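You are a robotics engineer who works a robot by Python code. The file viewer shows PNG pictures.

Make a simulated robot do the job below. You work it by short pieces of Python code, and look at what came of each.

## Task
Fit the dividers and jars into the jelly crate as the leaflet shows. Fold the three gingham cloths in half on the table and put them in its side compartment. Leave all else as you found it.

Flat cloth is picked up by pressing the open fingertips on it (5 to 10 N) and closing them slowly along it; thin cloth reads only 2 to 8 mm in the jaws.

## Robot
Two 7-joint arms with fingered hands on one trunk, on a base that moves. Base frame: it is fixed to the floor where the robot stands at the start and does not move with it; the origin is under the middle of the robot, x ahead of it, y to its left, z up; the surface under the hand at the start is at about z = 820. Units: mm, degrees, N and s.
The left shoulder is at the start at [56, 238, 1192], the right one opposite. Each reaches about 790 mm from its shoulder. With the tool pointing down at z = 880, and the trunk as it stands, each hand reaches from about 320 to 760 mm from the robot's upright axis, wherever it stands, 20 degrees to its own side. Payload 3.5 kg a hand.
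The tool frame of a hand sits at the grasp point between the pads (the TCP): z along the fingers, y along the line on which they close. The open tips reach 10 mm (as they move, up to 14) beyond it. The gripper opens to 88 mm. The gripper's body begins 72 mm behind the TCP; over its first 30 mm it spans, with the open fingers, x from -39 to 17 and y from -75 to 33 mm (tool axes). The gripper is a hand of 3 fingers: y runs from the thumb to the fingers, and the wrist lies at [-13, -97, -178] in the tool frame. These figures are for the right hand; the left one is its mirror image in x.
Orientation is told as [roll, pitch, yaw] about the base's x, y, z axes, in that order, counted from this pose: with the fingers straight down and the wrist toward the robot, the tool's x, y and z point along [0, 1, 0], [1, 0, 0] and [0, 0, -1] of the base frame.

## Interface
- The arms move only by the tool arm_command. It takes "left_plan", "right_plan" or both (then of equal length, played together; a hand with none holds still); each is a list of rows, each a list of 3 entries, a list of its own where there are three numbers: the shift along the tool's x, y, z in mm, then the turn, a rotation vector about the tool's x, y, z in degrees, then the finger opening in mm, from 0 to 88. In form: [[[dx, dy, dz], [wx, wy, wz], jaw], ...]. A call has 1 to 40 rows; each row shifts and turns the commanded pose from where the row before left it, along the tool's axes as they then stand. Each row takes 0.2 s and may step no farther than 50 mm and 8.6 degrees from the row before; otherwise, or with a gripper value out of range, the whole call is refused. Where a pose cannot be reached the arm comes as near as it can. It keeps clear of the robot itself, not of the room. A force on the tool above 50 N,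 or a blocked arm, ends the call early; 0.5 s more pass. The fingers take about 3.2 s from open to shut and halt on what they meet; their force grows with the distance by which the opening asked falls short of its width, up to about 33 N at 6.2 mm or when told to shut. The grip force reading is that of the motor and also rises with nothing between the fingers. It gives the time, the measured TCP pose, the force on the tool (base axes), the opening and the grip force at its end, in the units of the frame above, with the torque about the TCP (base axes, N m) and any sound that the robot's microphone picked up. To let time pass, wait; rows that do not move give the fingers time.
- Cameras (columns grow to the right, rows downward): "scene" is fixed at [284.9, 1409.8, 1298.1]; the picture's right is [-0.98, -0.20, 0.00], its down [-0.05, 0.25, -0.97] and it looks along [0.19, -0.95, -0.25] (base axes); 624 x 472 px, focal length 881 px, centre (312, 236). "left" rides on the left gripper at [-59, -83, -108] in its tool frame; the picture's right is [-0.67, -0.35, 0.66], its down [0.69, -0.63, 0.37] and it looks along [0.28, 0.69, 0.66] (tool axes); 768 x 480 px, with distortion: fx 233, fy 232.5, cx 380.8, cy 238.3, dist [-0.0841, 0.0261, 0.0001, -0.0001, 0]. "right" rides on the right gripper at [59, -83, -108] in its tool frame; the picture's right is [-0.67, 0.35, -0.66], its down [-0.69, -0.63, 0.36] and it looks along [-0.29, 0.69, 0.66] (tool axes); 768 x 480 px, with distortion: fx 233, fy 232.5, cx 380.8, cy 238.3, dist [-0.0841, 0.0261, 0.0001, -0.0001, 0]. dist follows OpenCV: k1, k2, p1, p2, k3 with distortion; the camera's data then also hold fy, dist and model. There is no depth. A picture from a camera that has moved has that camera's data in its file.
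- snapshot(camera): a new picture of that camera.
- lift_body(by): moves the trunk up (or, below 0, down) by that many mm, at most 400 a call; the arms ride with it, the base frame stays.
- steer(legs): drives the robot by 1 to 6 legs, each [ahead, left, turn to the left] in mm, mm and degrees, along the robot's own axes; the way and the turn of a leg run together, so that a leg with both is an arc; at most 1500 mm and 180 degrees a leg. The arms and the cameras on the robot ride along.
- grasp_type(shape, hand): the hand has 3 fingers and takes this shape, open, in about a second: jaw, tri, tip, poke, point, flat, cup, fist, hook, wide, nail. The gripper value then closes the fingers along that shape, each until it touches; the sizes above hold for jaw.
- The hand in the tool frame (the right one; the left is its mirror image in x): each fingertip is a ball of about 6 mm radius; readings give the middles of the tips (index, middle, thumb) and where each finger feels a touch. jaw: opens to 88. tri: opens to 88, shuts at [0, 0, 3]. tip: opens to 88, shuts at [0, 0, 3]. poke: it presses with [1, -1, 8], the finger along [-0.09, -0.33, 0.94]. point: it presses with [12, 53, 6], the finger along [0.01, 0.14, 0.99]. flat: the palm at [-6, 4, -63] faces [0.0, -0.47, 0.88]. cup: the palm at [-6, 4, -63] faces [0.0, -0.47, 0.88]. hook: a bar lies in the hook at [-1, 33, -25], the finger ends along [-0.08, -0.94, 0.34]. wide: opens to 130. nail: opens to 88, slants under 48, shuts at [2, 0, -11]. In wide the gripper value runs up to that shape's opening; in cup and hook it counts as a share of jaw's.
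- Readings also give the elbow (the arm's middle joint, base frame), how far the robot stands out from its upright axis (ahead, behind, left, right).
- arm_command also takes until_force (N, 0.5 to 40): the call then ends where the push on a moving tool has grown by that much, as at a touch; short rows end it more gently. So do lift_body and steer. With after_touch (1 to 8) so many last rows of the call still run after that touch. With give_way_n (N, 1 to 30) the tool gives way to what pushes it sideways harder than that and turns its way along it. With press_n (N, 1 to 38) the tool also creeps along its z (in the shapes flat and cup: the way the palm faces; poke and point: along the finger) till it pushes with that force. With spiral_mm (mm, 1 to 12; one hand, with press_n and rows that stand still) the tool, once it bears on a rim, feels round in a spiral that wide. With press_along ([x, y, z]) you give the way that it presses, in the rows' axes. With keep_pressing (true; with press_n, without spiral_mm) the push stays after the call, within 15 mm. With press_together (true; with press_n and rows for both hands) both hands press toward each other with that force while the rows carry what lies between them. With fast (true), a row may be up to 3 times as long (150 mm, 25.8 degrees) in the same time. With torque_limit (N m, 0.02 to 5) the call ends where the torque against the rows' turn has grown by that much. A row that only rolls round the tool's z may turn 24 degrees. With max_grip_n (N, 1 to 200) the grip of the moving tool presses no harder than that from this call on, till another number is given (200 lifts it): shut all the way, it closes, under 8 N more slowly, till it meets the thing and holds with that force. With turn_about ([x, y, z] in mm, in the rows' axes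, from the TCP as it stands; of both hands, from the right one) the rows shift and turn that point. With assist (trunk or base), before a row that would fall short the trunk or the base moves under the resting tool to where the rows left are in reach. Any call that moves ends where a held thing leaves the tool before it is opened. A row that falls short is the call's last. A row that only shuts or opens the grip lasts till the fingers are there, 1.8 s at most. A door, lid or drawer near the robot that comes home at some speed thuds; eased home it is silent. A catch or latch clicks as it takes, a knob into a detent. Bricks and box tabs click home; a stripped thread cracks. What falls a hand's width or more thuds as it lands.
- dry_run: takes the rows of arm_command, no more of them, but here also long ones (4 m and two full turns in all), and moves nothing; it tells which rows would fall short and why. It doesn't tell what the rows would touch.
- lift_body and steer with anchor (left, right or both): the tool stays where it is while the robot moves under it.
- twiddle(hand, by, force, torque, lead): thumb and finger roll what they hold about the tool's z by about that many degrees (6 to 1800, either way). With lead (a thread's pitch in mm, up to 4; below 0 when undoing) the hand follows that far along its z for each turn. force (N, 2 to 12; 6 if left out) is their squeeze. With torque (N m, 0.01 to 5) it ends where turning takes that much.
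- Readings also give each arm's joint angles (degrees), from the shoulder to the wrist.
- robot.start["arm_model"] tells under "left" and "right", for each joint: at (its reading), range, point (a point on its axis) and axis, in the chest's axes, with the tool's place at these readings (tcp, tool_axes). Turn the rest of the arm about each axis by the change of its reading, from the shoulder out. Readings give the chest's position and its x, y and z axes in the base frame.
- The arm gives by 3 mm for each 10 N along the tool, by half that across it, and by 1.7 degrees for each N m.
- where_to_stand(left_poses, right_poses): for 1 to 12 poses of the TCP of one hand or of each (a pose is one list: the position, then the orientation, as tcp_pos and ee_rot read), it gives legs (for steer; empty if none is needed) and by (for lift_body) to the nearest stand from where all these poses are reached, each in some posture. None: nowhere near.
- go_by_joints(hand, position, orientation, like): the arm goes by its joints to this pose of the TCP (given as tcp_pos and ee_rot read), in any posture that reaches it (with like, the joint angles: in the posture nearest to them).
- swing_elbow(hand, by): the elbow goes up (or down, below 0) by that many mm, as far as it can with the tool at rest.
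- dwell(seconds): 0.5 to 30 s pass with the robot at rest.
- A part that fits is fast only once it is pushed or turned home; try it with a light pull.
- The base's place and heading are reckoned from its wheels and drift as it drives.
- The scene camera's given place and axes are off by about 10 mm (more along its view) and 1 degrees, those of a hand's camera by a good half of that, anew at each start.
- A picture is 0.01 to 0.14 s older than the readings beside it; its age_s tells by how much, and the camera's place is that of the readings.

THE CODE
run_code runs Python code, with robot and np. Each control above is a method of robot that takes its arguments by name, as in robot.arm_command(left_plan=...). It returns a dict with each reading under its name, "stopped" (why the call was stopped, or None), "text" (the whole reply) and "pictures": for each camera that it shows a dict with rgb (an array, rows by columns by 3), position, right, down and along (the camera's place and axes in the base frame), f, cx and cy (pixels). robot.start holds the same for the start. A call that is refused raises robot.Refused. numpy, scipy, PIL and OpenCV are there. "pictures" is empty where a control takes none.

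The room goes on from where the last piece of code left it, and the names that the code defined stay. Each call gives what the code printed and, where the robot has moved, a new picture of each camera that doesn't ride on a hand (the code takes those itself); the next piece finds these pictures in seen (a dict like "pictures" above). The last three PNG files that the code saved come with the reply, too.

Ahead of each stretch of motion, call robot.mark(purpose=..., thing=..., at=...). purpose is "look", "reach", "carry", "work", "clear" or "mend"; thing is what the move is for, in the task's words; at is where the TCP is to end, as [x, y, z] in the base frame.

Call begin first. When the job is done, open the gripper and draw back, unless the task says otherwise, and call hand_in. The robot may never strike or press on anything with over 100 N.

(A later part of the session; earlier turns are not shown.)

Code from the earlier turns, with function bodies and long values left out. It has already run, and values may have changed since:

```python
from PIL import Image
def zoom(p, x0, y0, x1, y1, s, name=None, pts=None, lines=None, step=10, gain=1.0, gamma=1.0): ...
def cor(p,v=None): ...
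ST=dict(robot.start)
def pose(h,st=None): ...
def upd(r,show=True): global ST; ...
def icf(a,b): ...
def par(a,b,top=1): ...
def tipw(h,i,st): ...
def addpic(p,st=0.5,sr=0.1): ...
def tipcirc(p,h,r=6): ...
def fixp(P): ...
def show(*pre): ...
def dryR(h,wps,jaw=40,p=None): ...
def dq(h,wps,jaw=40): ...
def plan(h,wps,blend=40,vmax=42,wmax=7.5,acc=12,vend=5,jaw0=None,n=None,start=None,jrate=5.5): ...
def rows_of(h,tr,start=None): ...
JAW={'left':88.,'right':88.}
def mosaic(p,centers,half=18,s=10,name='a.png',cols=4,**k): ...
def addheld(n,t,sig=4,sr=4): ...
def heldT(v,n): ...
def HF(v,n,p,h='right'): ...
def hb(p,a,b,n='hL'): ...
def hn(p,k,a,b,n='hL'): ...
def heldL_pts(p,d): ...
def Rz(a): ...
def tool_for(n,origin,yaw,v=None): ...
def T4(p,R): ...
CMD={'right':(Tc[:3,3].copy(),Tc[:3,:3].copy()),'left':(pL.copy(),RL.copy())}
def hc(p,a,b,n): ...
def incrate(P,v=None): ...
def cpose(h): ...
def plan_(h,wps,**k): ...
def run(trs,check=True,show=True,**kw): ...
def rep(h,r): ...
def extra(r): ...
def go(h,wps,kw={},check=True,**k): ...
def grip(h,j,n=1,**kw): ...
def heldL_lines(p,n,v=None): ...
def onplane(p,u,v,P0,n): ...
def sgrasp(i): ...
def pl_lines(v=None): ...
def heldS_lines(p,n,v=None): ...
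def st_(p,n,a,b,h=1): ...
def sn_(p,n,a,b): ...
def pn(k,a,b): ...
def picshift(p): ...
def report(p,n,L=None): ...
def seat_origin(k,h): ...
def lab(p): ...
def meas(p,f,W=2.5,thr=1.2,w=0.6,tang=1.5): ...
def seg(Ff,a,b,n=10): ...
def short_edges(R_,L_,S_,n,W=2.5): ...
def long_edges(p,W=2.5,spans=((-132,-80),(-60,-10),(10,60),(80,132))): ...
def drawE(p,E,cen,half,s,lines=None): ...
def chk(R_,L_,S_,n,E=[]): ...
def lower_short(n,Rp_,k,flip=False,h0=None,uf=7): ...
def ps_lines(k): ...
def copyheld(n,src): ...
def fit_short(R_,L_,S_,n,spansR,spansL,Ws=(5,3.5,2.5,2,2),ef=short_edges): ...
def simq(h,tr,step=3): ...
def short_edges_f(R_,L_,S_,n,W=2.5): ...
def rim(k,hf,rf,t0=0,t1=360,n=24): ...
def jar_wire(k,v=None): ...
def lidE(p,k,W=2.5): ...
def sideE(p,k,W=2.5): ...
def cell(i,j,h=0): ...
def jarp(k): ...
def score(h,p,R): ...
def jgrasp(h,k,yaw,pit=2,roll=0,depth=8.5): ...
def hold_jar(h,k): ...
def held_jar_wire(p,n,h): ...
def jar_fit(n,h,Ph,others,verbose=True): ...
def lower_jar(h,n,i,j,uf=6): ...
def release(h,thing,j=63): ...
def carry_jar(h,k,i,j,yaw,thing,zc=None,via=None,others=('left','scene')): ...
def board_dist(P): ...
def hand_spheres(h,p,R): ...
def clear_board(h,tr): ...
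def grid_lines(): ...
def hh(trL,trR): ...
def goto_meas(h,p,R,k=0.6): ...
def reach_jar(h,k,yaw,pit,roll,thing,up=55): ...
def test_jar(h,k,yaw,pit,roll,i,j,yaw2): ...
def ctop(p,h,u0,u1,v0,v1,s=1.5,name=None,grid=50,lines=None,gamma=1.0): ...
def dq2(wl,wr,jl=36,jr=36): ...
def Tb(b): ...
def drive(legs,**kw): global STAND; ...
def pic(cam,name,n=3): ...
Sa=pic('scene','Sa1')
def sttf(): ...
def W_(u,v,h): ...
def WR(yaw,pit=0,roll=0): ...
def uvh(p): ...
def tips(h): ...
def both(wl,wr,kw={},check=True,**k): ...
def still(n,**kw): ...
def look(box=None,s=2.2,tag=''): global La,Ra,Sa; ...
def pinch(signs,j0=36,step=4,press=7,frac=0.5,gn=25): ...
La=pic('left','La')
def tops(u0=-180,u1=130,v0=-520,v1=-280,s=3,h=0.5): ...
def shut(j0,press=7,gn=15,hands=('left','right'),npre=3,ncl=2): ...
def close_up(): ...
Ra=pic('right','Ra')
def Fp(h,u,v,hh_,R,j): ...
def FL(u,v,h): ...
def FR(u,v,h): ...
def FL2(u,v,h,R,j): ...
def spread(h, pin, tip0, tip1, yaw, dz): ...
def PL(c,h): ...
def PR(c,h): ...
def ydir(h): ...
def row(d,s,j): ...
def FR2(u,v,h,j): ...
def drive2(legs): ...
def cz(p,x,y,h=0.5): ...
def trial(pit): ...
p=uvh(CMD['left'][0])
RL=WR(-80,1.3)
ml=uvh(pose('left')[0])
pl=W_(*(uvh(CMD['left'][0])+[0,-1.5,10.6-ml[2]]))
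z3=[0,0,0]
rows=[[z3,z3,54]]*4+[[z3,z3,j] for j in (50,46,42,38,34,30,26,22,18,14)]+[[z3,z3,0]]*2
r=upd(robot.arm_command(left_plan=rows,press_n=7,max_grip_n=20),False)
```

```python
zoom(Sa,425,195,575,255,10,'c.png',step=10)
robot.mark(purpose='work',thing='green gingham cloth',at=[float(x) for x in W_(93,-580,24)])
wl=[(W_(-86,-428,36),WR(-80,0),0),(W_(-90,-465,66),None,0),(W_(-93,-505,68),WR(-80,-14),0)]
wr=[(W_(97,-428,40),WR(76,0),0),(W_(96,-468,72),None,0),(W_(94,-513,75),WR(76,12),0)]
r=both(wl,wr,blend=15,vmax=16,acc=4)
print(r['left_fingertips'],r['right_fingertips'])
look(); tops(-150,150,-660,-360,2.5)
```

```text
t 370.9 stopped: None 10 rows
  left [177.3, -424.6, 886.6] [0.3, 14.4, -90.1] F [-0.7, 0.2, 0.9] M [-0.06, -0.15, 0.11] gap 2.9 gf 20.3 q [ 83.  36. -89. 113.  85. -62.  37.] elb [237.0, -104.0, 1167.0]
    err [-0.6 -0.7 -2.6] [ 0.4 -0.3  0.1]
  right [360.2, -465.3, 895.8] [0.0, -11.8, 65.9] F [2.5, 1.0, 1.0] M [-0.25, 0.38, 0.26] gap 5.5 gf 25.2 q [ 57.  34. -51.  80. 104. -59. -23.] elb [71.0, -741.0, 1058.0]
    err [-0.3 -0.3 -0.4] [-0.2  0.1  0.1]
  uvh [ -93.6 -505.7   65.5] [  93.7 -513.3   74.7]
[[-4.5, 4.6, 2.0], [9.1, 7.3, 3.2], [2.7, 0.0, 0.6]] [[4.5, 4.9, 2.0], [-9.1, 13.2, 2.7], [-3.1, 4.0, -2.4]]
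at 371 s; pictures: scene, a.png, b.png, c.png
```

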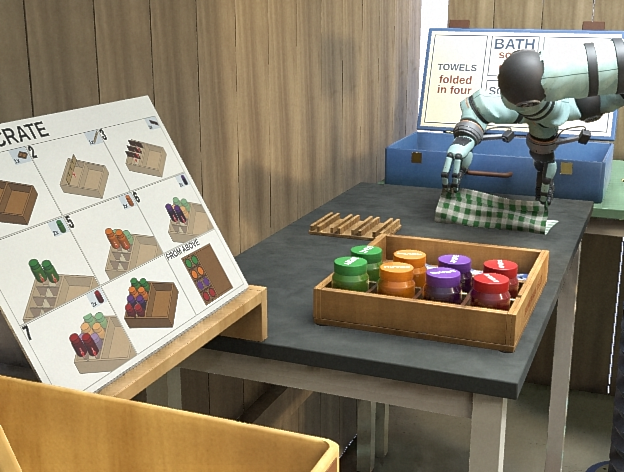

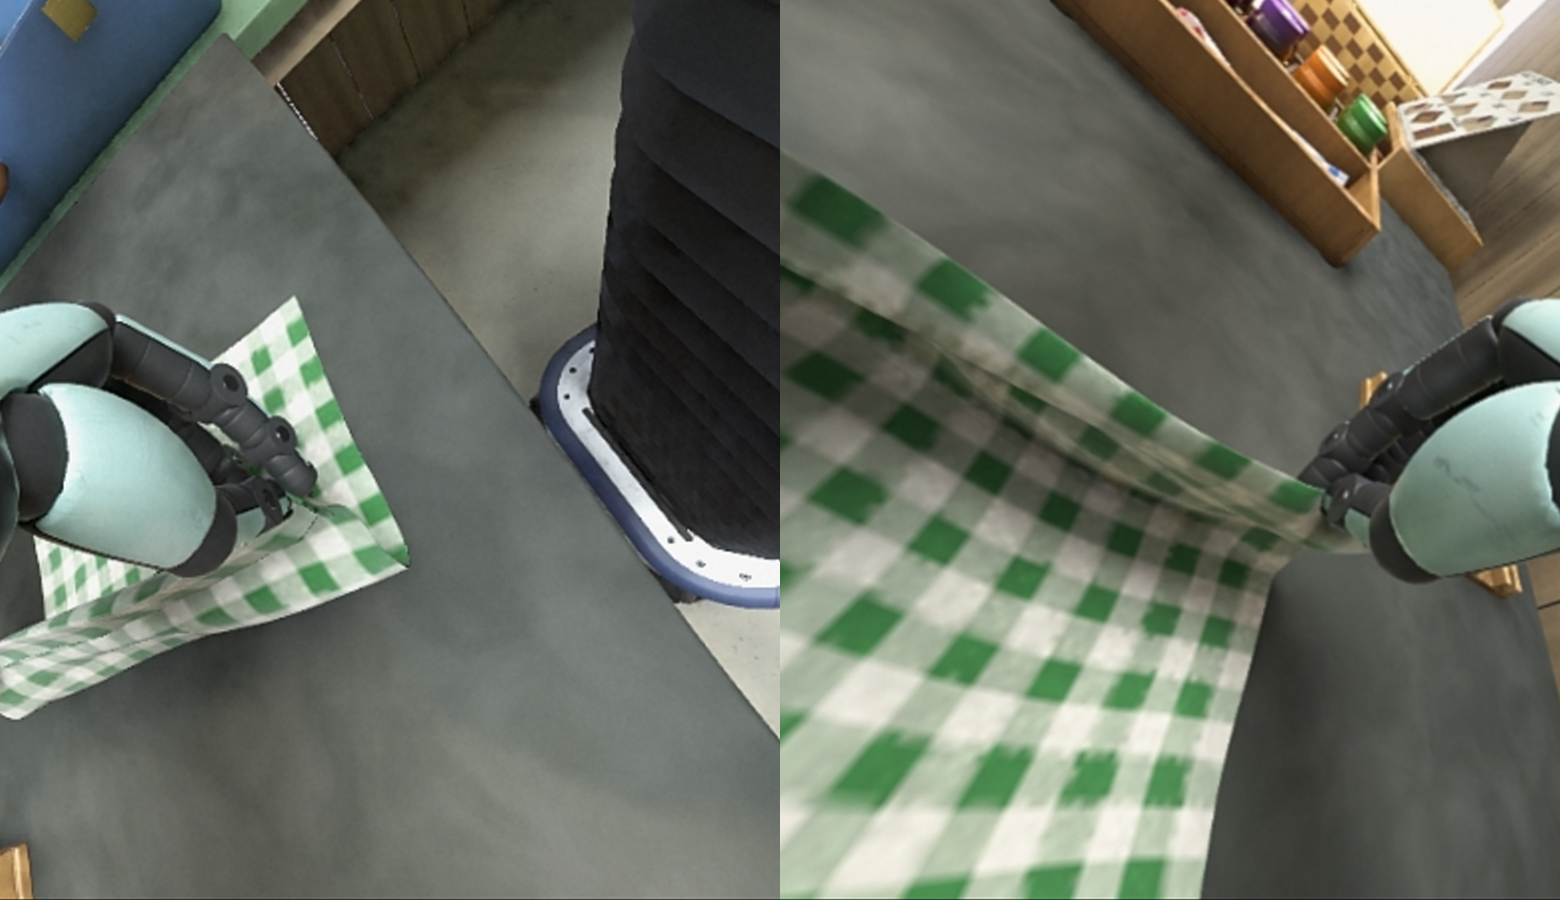

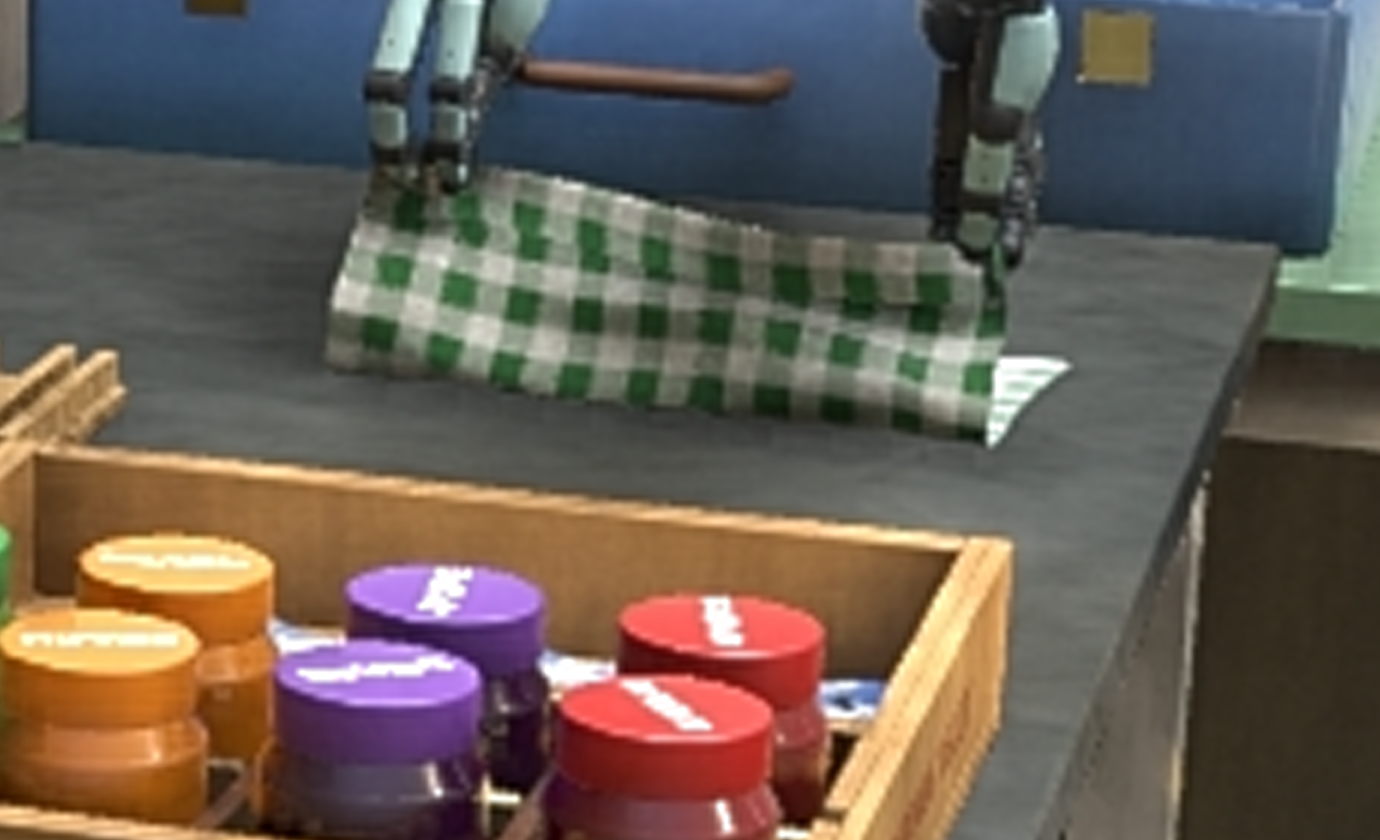

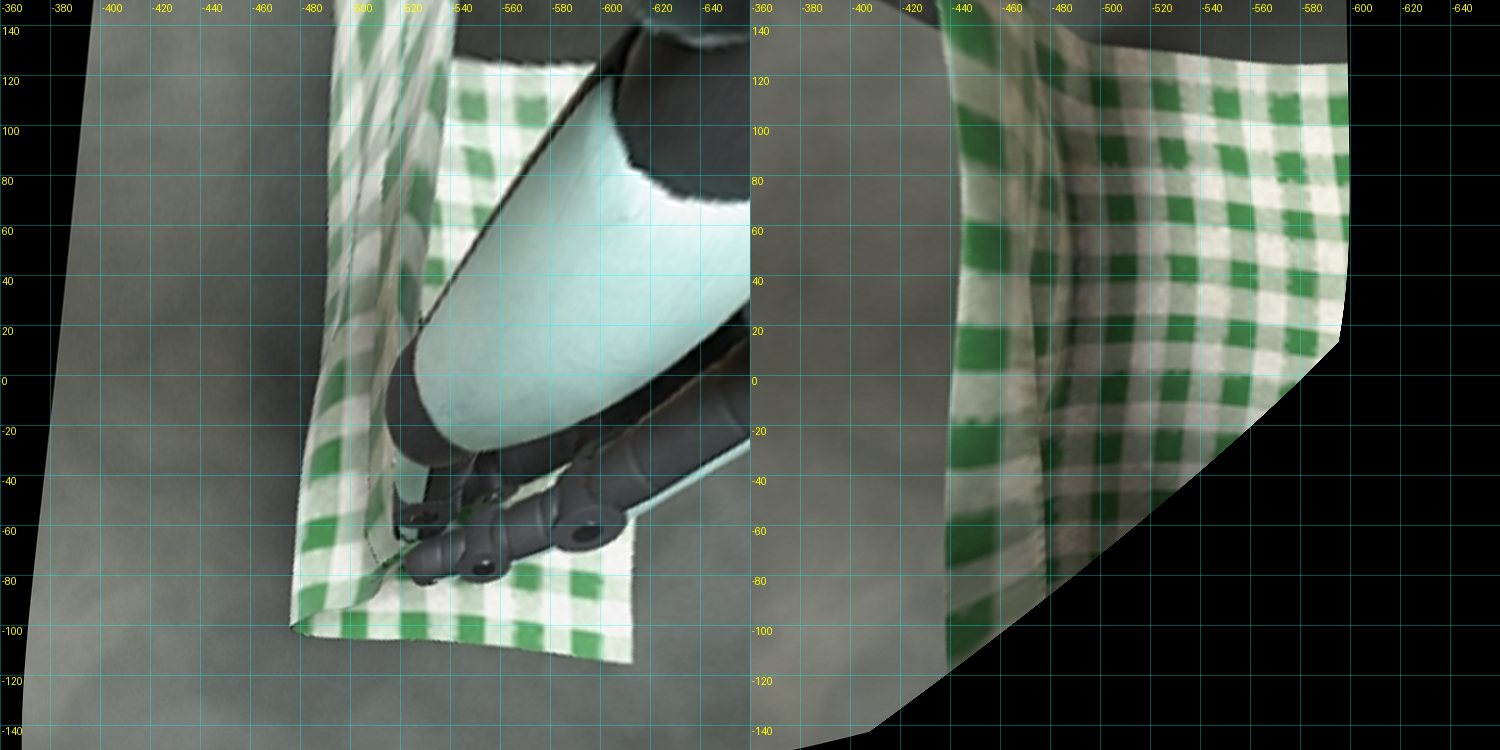

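```python
print(uvh(pose('left')[0]),uvh(pose('right')[0]),JAW,ST['time'])
robot.mark(purpose='work',thing='green gingham cloth',at=[float(x) for x in W_(94,-580,24)])
wl=[(W_(-95,-535,58),None,0),(W_(-96,-556,38),WR(-80,-27),0)]
wr=[(W_(95,-545,62),None,0),(W_(95,-567,39),WR(76,23),0)]
r=both(wl,wr,blend=15,vmax=14,acc=4)
print(r['left_fingertips'],r['right_fingertips'])
look(); tops(-150,150,-690,-390,2.5,h=3)
```

```text
[ -93.6 -505.7   65.5] [  93.7 -513.3   74.7] {'left': 0.0, 'right': 0.0} 370.9
t 373.5 stopped: None 6 rows
  left [165.3, -473.7, 856.1] [0.2, 27.0, -90.2] F [-1.6, -0.8, 1.7] M [0.07, -0.38, -0.08] gap 1.7 gf 20.0 q [ 88.  18. -94.  95.  97. -71.  38.] elb [227.0, -203.0, 1163.0]
    err [-0.6 -0.1 -3.1] [-0.  -0.2 -0.1]
  right [351.9, -517.7, 860.2] [0.0, -23.0, 65.8] F [0.7, 0.6, 3.3] M [-0.33, 0.25, 0.29] gap 5.5 gf 25.5 q [ 44.  35. -40.  75. 117. -58. -48.] elb [24.0, -756.0, 1014.0]
    err [0.  0.6 0. ] [-0. -0.  0.]
  uvh [ -96.7 -556.2   35. ] [  94.8 -566.3   39.1]
[[-5.0, 0.5, 1.0], [8.5, 11.5, 5.3], [4.1, 4.2, -1.8]] [[4.5, 4.9, 2.0], [-9.1, 13.2, 2.7], [-3.1, 4.0, -2.4]]
at 379 s; pictures: scene, a.png, b.png, c.png
```

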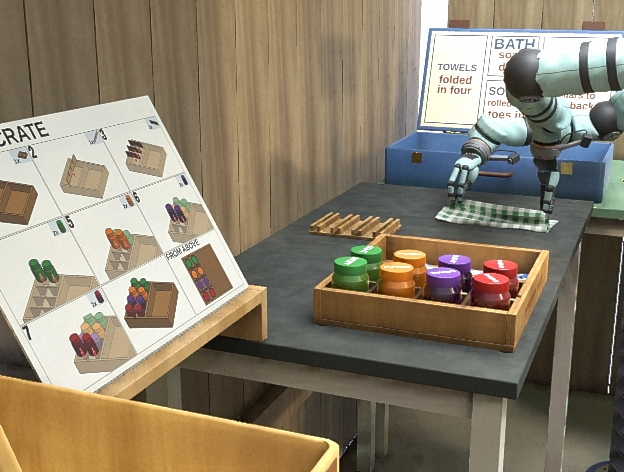

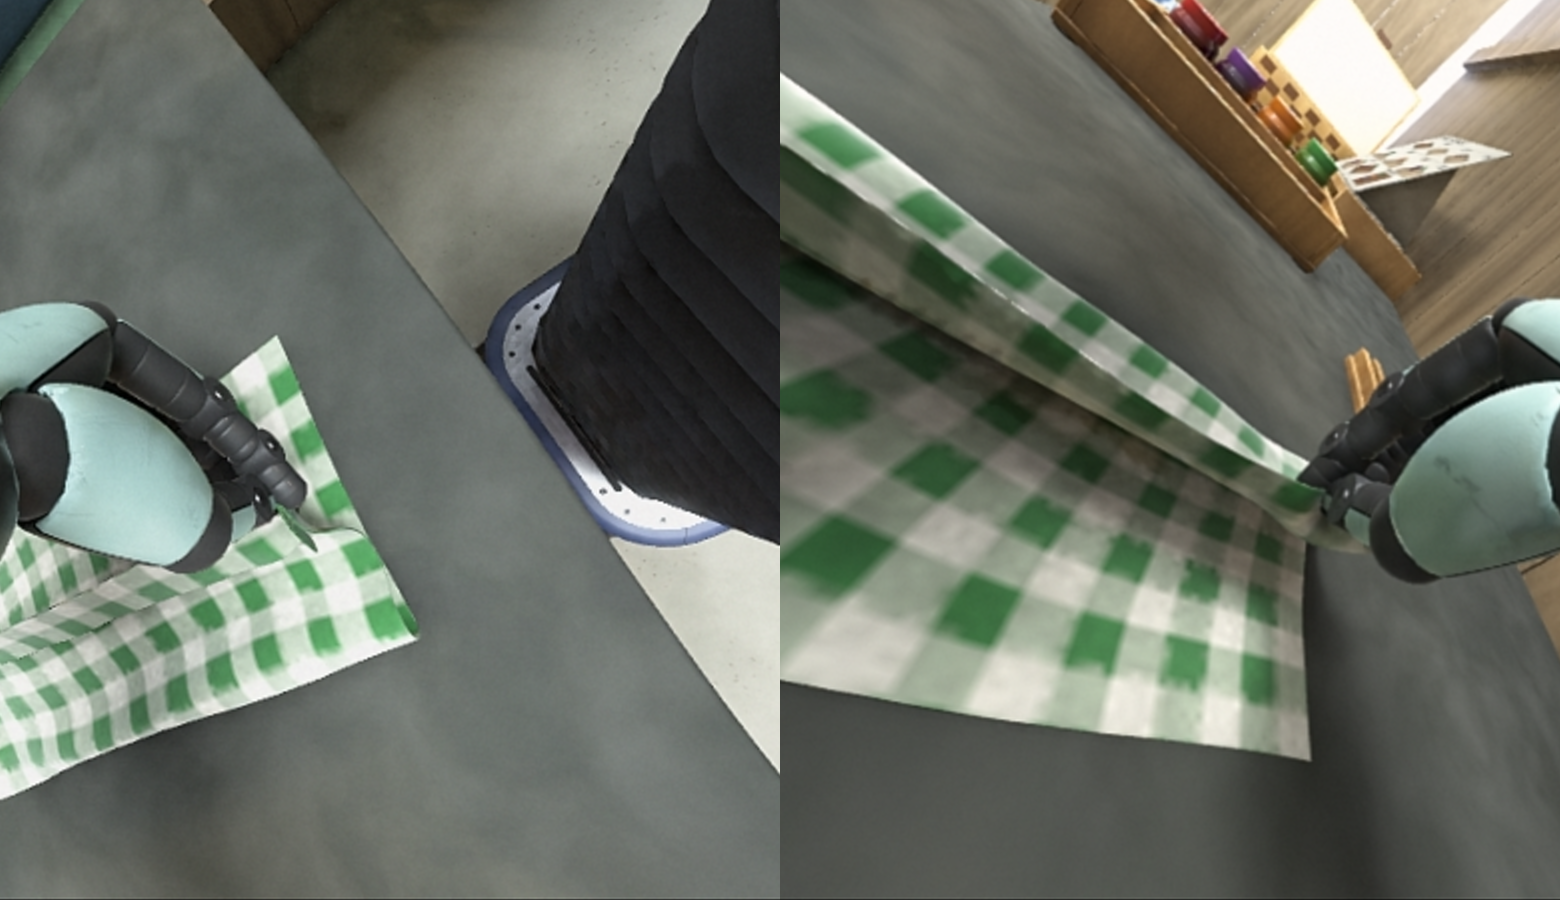

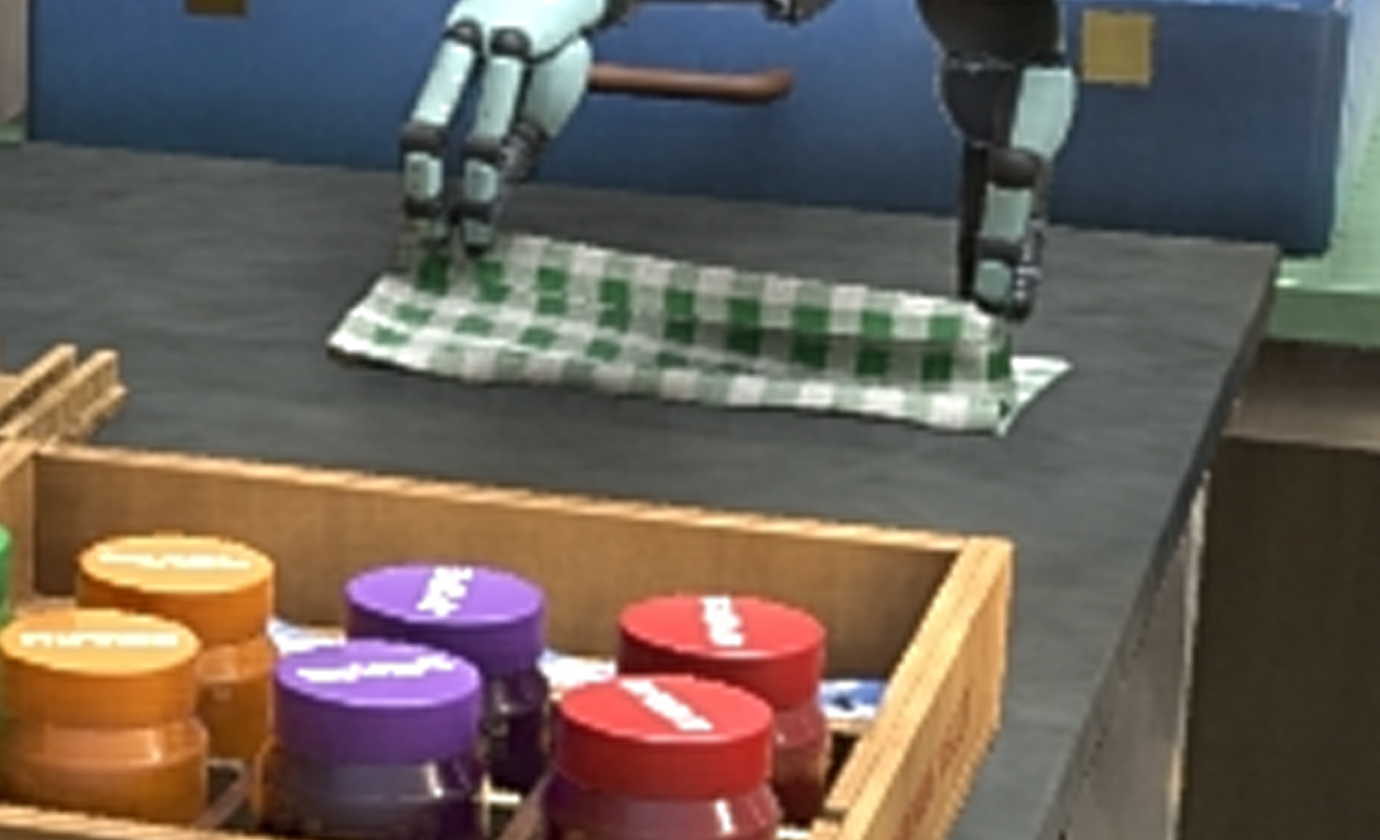

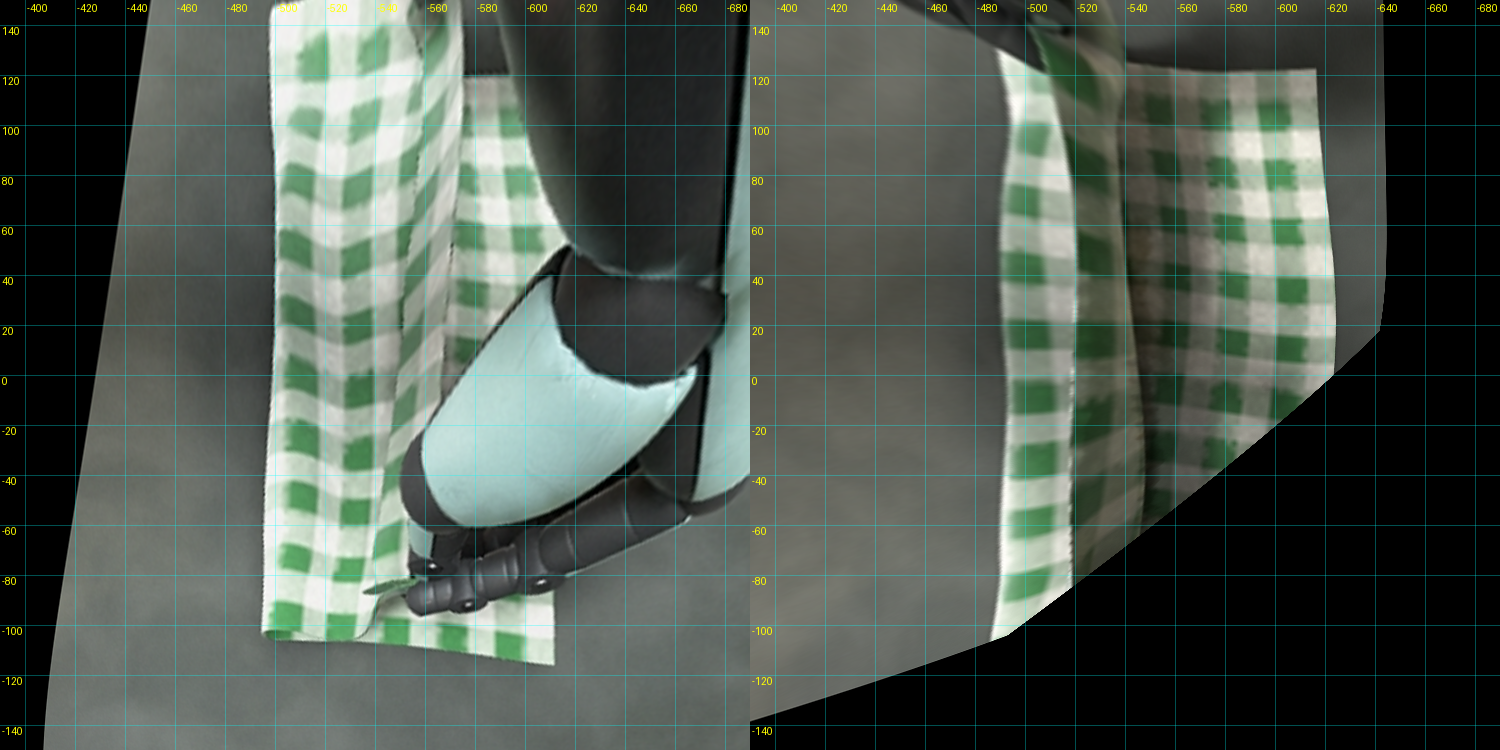

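```python
wl=[(W_(-97,-579,24.5),WR(-80,-30),0)]
wr=[(W_(96,-582,21),WR(76,28),0)]
r=both(wl,wr,vmax=9,acc=3)
print(r['left_fingertips'],r['right_fingertips'],tips('left'),tips('right'))
look(); tops(-150,150,-690,-390,2.5,h=3)
```

```text
t 384.4 stopped: None 4 rows
  left [160.4, -495.5, 842.7] [0.3, 30.5, -90.2] F [-2.1, -0.4, 2.5] M [-0.02, -0.45, -0.09] gap 1.7 gf 19.8 q [ 89.  10. -94.  86. 101. -74.  37.] elb [214.0, -237.0, 1154.0]
    err [-0.4  0.5 -3. ] [ 0.5 -0.3 -0.1]
  right [350.4, -532.8, 841.6] [0.0, -28.1, 65.9] F [1.2, 0.9, 2.2] M [-0.34, 0.1, 0.35] gap 5.5 gf 24.7 q [ 41.  33. -34.  70. 124. -61. -59.] elb [11.0, -748.0, 996.0]
    err [ 0.2  0.5 -0.6] [ 0.1 -0.   0.1]
  uvh [ -97.6 -578.5   21.6] [  96.  -581.4   20.5]
[[-5.0, 0.5, 1.0], [9.0, 10.8, 4.1], [4.1, 4.2, -1.8]] [[4.5, 4.9, 2.0], [-9.1, 13.2, 2.7], [-3.1, 4.0, -2.4]] [[-102.5 -579.3   20.4]
 [ -87.5 -584.    12.6]
 [ -92.8 -582.2   21. ]] [[  92.9 -575.3   21. ]
 [ 107.9 -571.1   24.3]
 [  99.6 -579.9   24.5]]
at 385 s; pictures: scene, a.png, b.png, c.png
```

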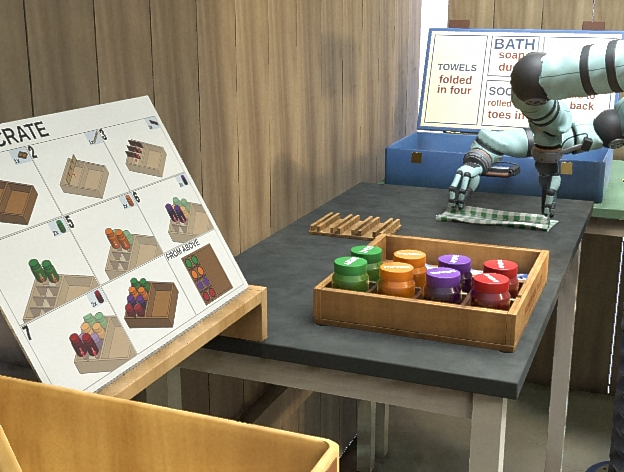

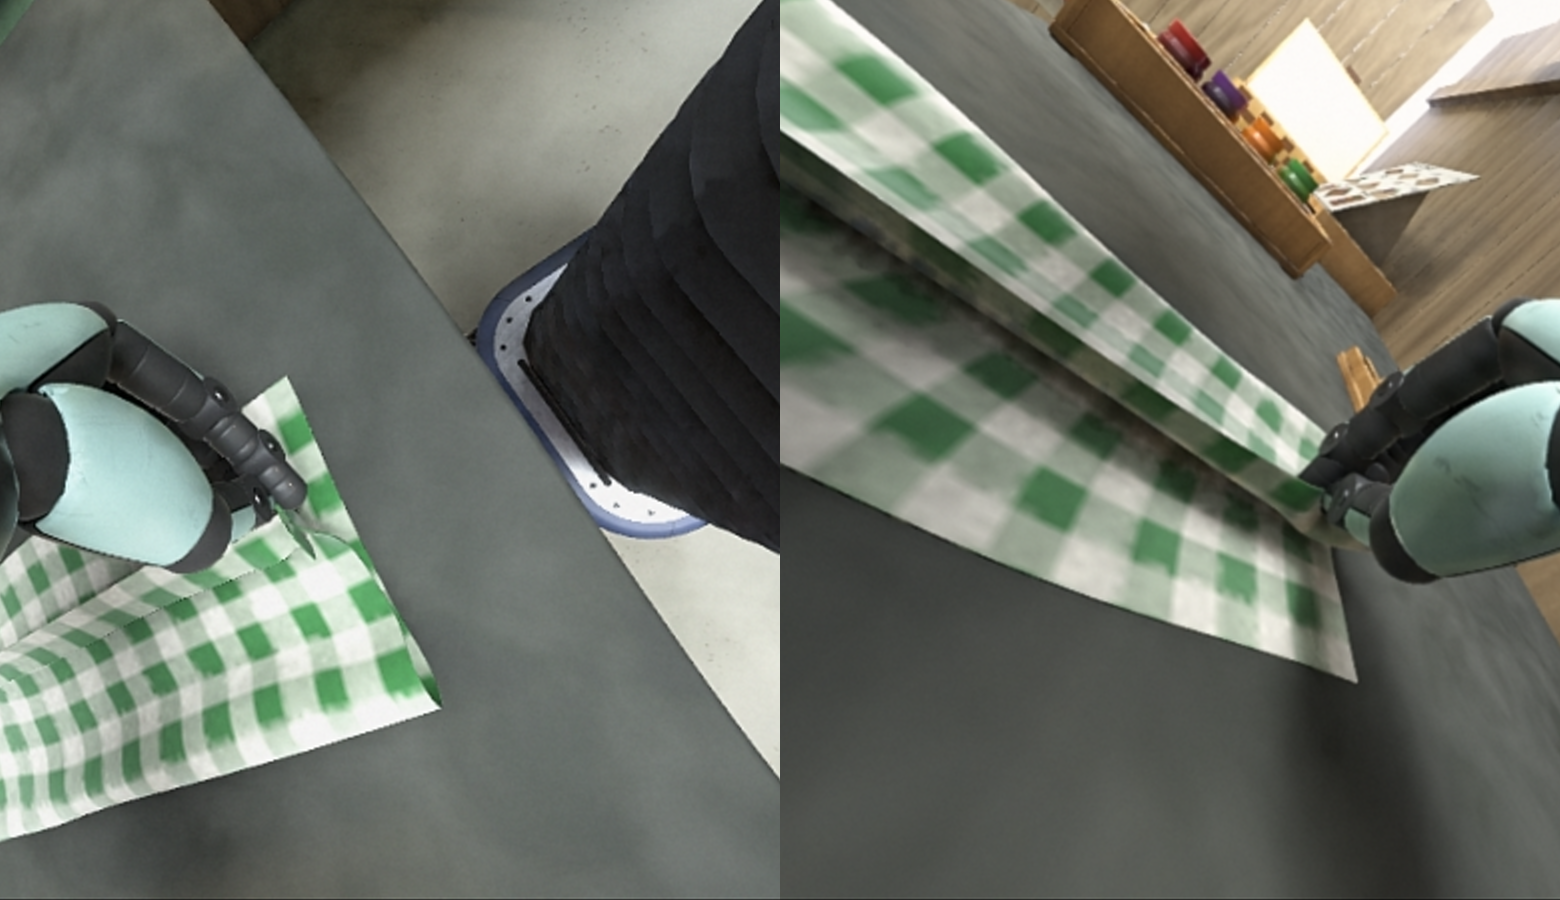

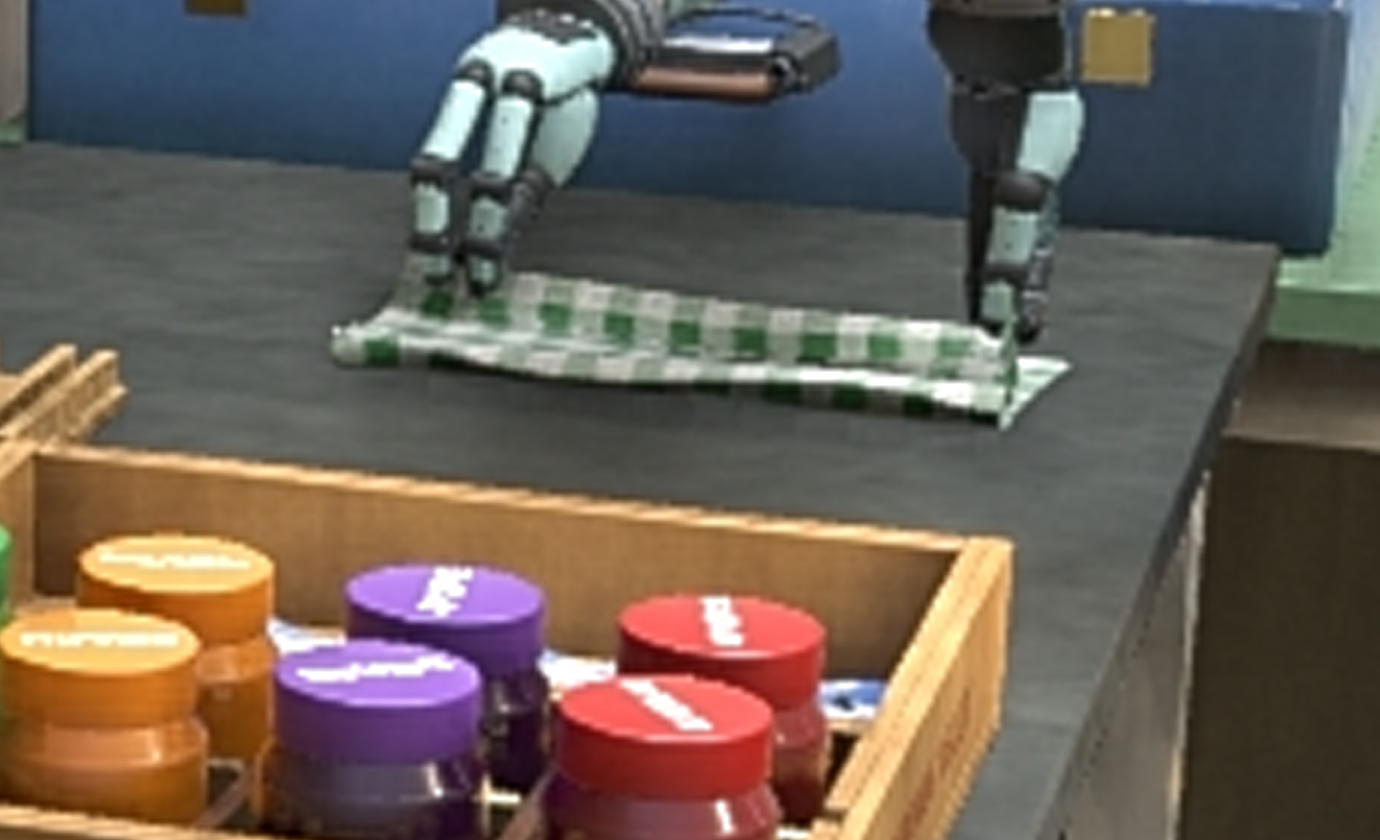

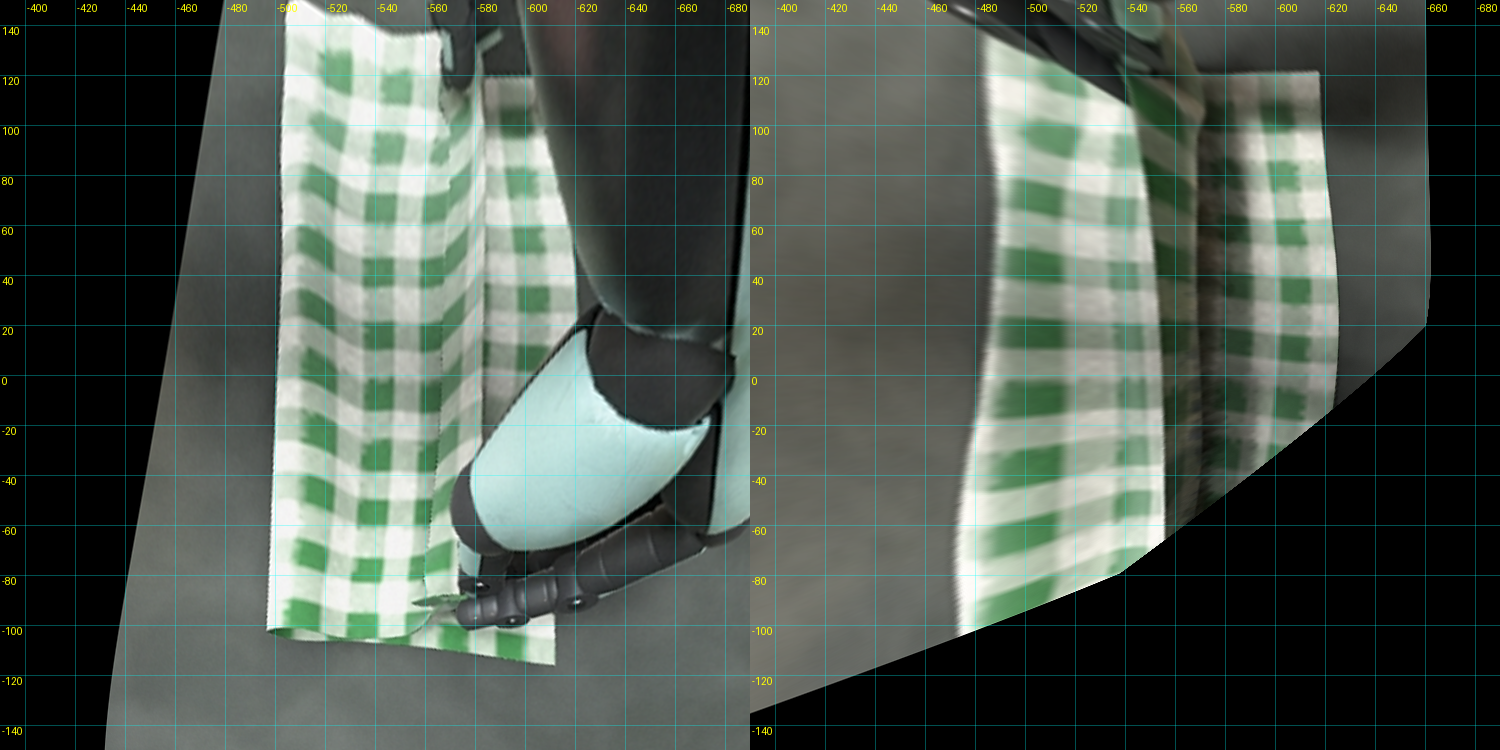

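```python
robot.mark(purpose='clear',thing='green gingham cloth',at=[float(x) for x in W_(96,-575,58)])
wl=[(W_(-97,-581,28),WR(-80,-28),16),(W_(-97,-589,40),None,24),(W_(-97,-575,62),WR(-80,-10),28)]
wr=[(W_(96,-584,25),WR(76,26),18),(W_(96,-592,38),None,24),(W_(96,-578,60),WR(76,9),28)]
r=both(wl,wr,blend=8,vmax=12,acc=4,jrate=5)
look(); tops(-150,150,-690,-390,2.5,h=3)
```

```text
t 386.6 stopped: None 8 rows
  left [161.4, -492.0, 880.8] [0.3, 10.6, -90.1] F [-1.4, 2.1, 0.7] M [-0.45, -0.18, 0.02] gap 25.2 gf 0.1 q [ 84.  25. -88. 105.  82. -60.  40.] elb [233.0, -158.0, 1151.0]
    err [-0.1  0.1 -2.4] [ 0.6 -0.3  0.1]
  right [351.2, -528.5, 881.5] [-0.1, -9.2, 65.6] F [1.2, 0.5, 0.3] M [-0.01, 0.18, 0.14] gap 26.9 gf 0.0 q [ 54.  41. -50.  80. 110. -62. -29.] elb [50.0, -771.0, 1062.0]
    err [0.3 0.8 0.3] [ 0.1 -0.2 -0.2]
  uvh [ -97.2 -574.9   59.7] [  96.  -577.1   60.4]
at 387 s; pictures: scene, a.png, b.png, c.png
```

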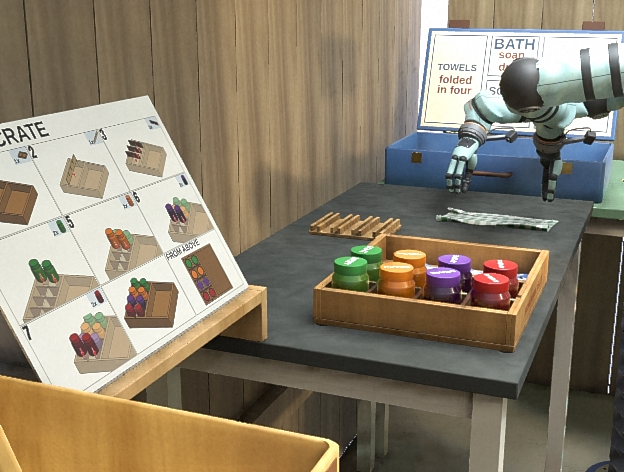

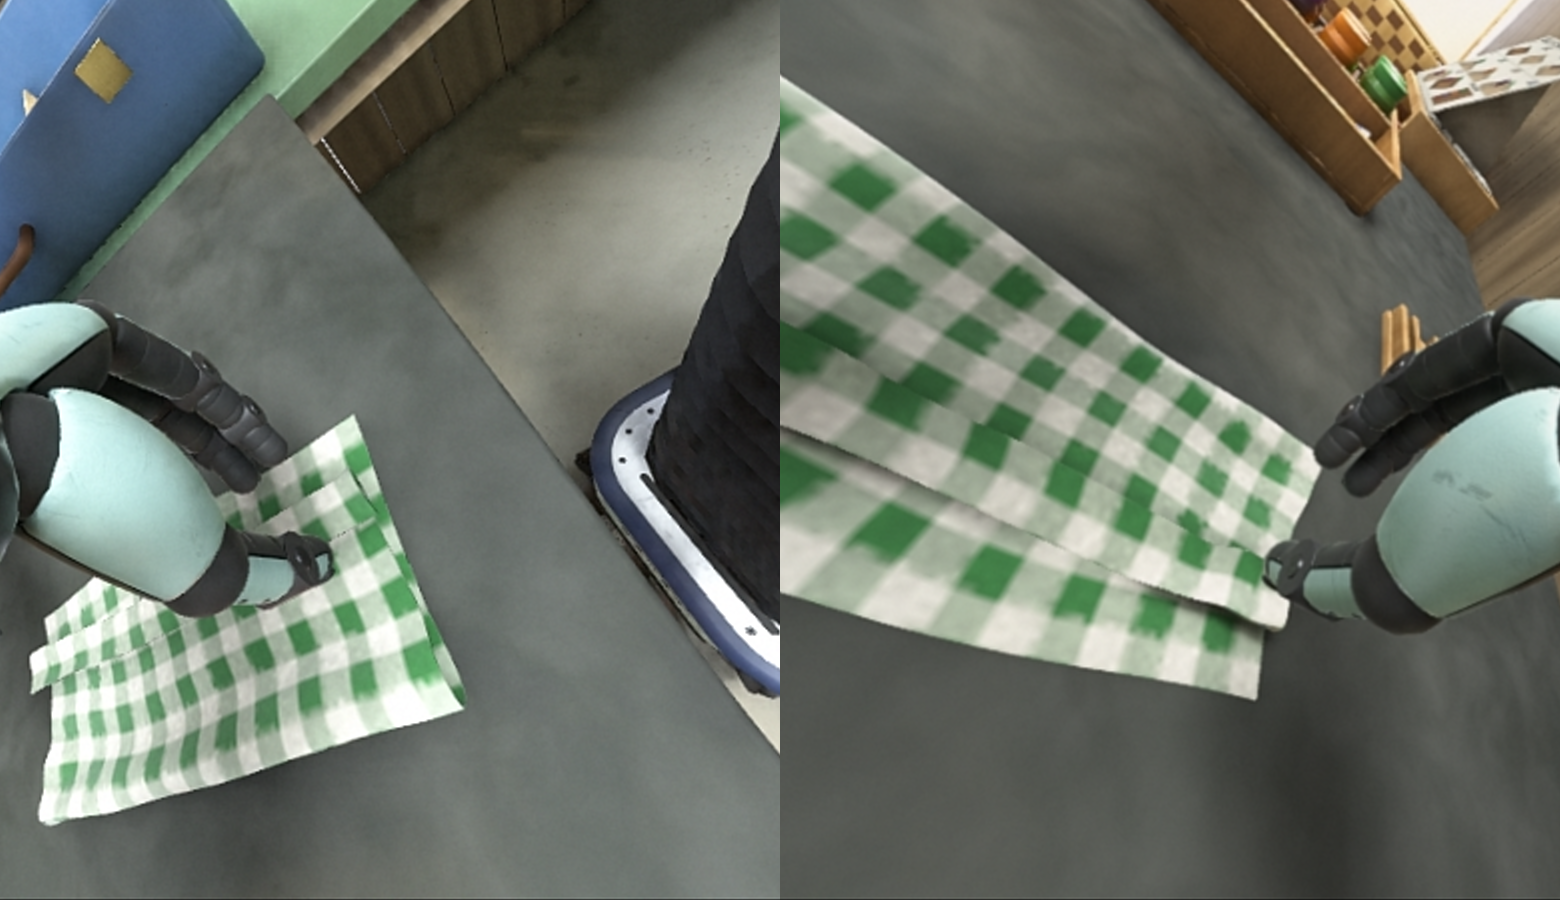

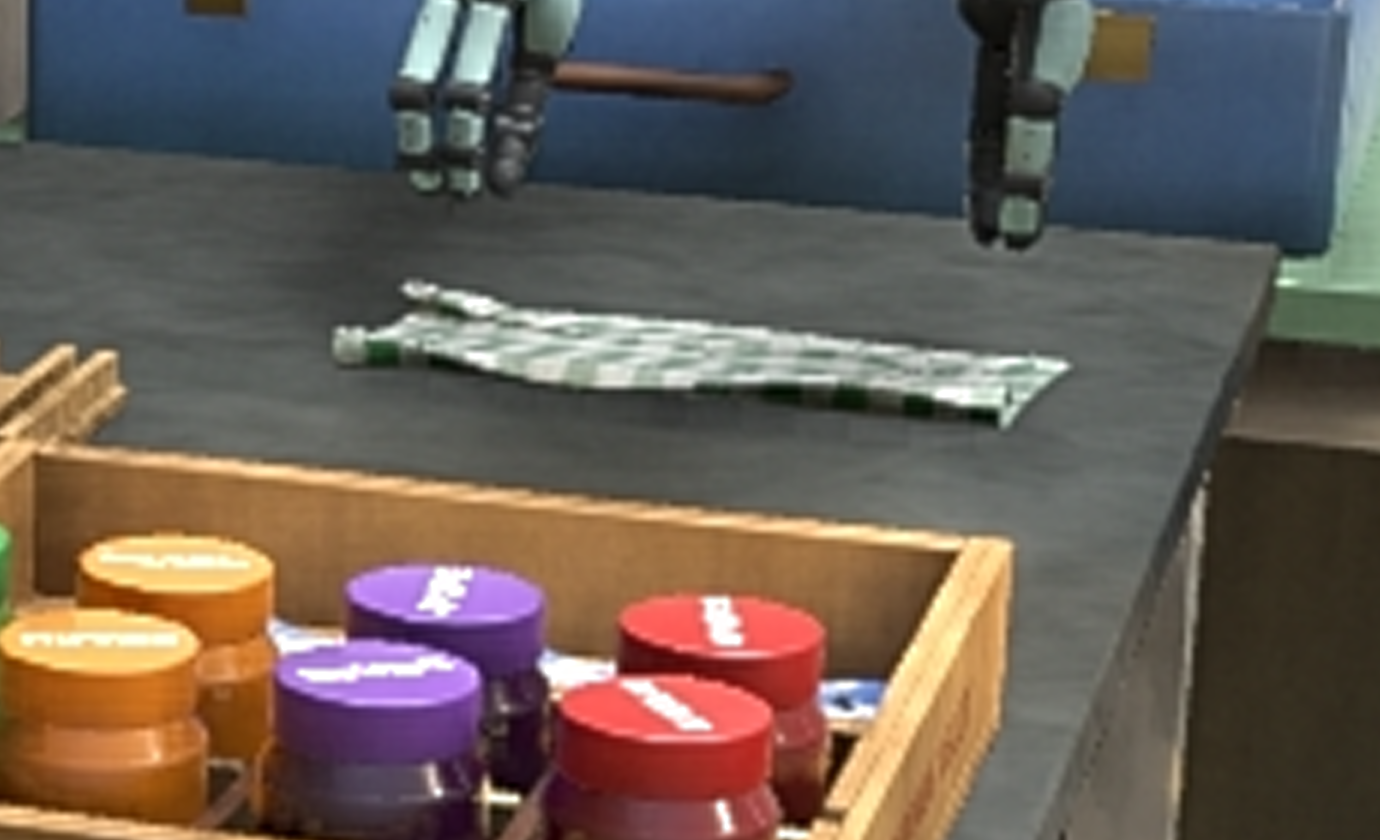

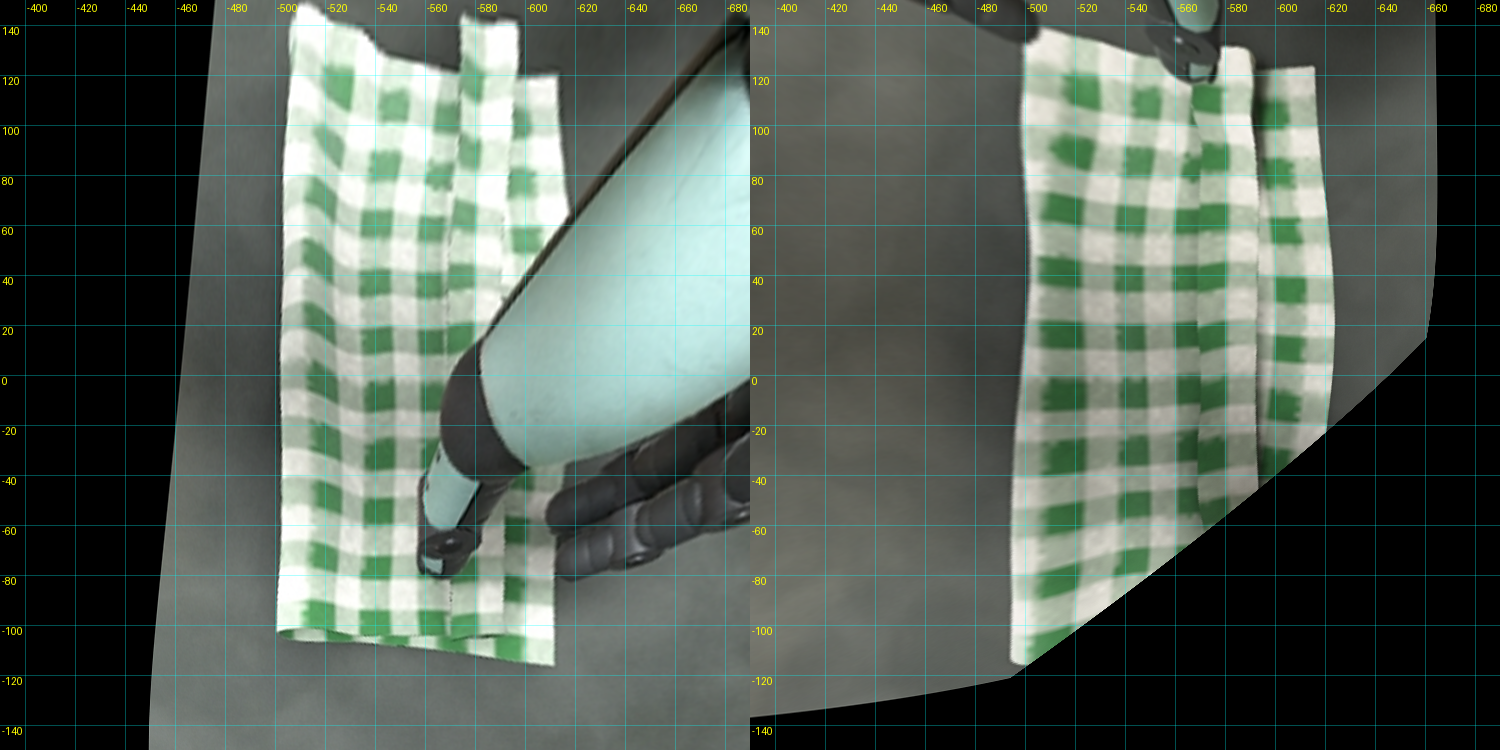

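```python
print('cams',incrate(cor(La)['position']),incrate(cor(Ra)['position']))
a=zoom(La,255,330,345,410,8.6,step=10); b=zoom(Ra,270,280,370,370,7.7,step=10)
im=Image.new('RGB',(1560,700)); im.paste(a,(0,0)); im.paste(b,(785,0)); im.save('a.png')
zoom(Sa,430,195,500,230,20,'b.png',step=10)
zoom(La,380,225,500,325,9,'c.png',step=10)
```

```text
cams [-161.1 -525.5  176.7] [  23.1 -652.4  148. ]
at 387 s; pictures: a.png, b.png, c.png
```

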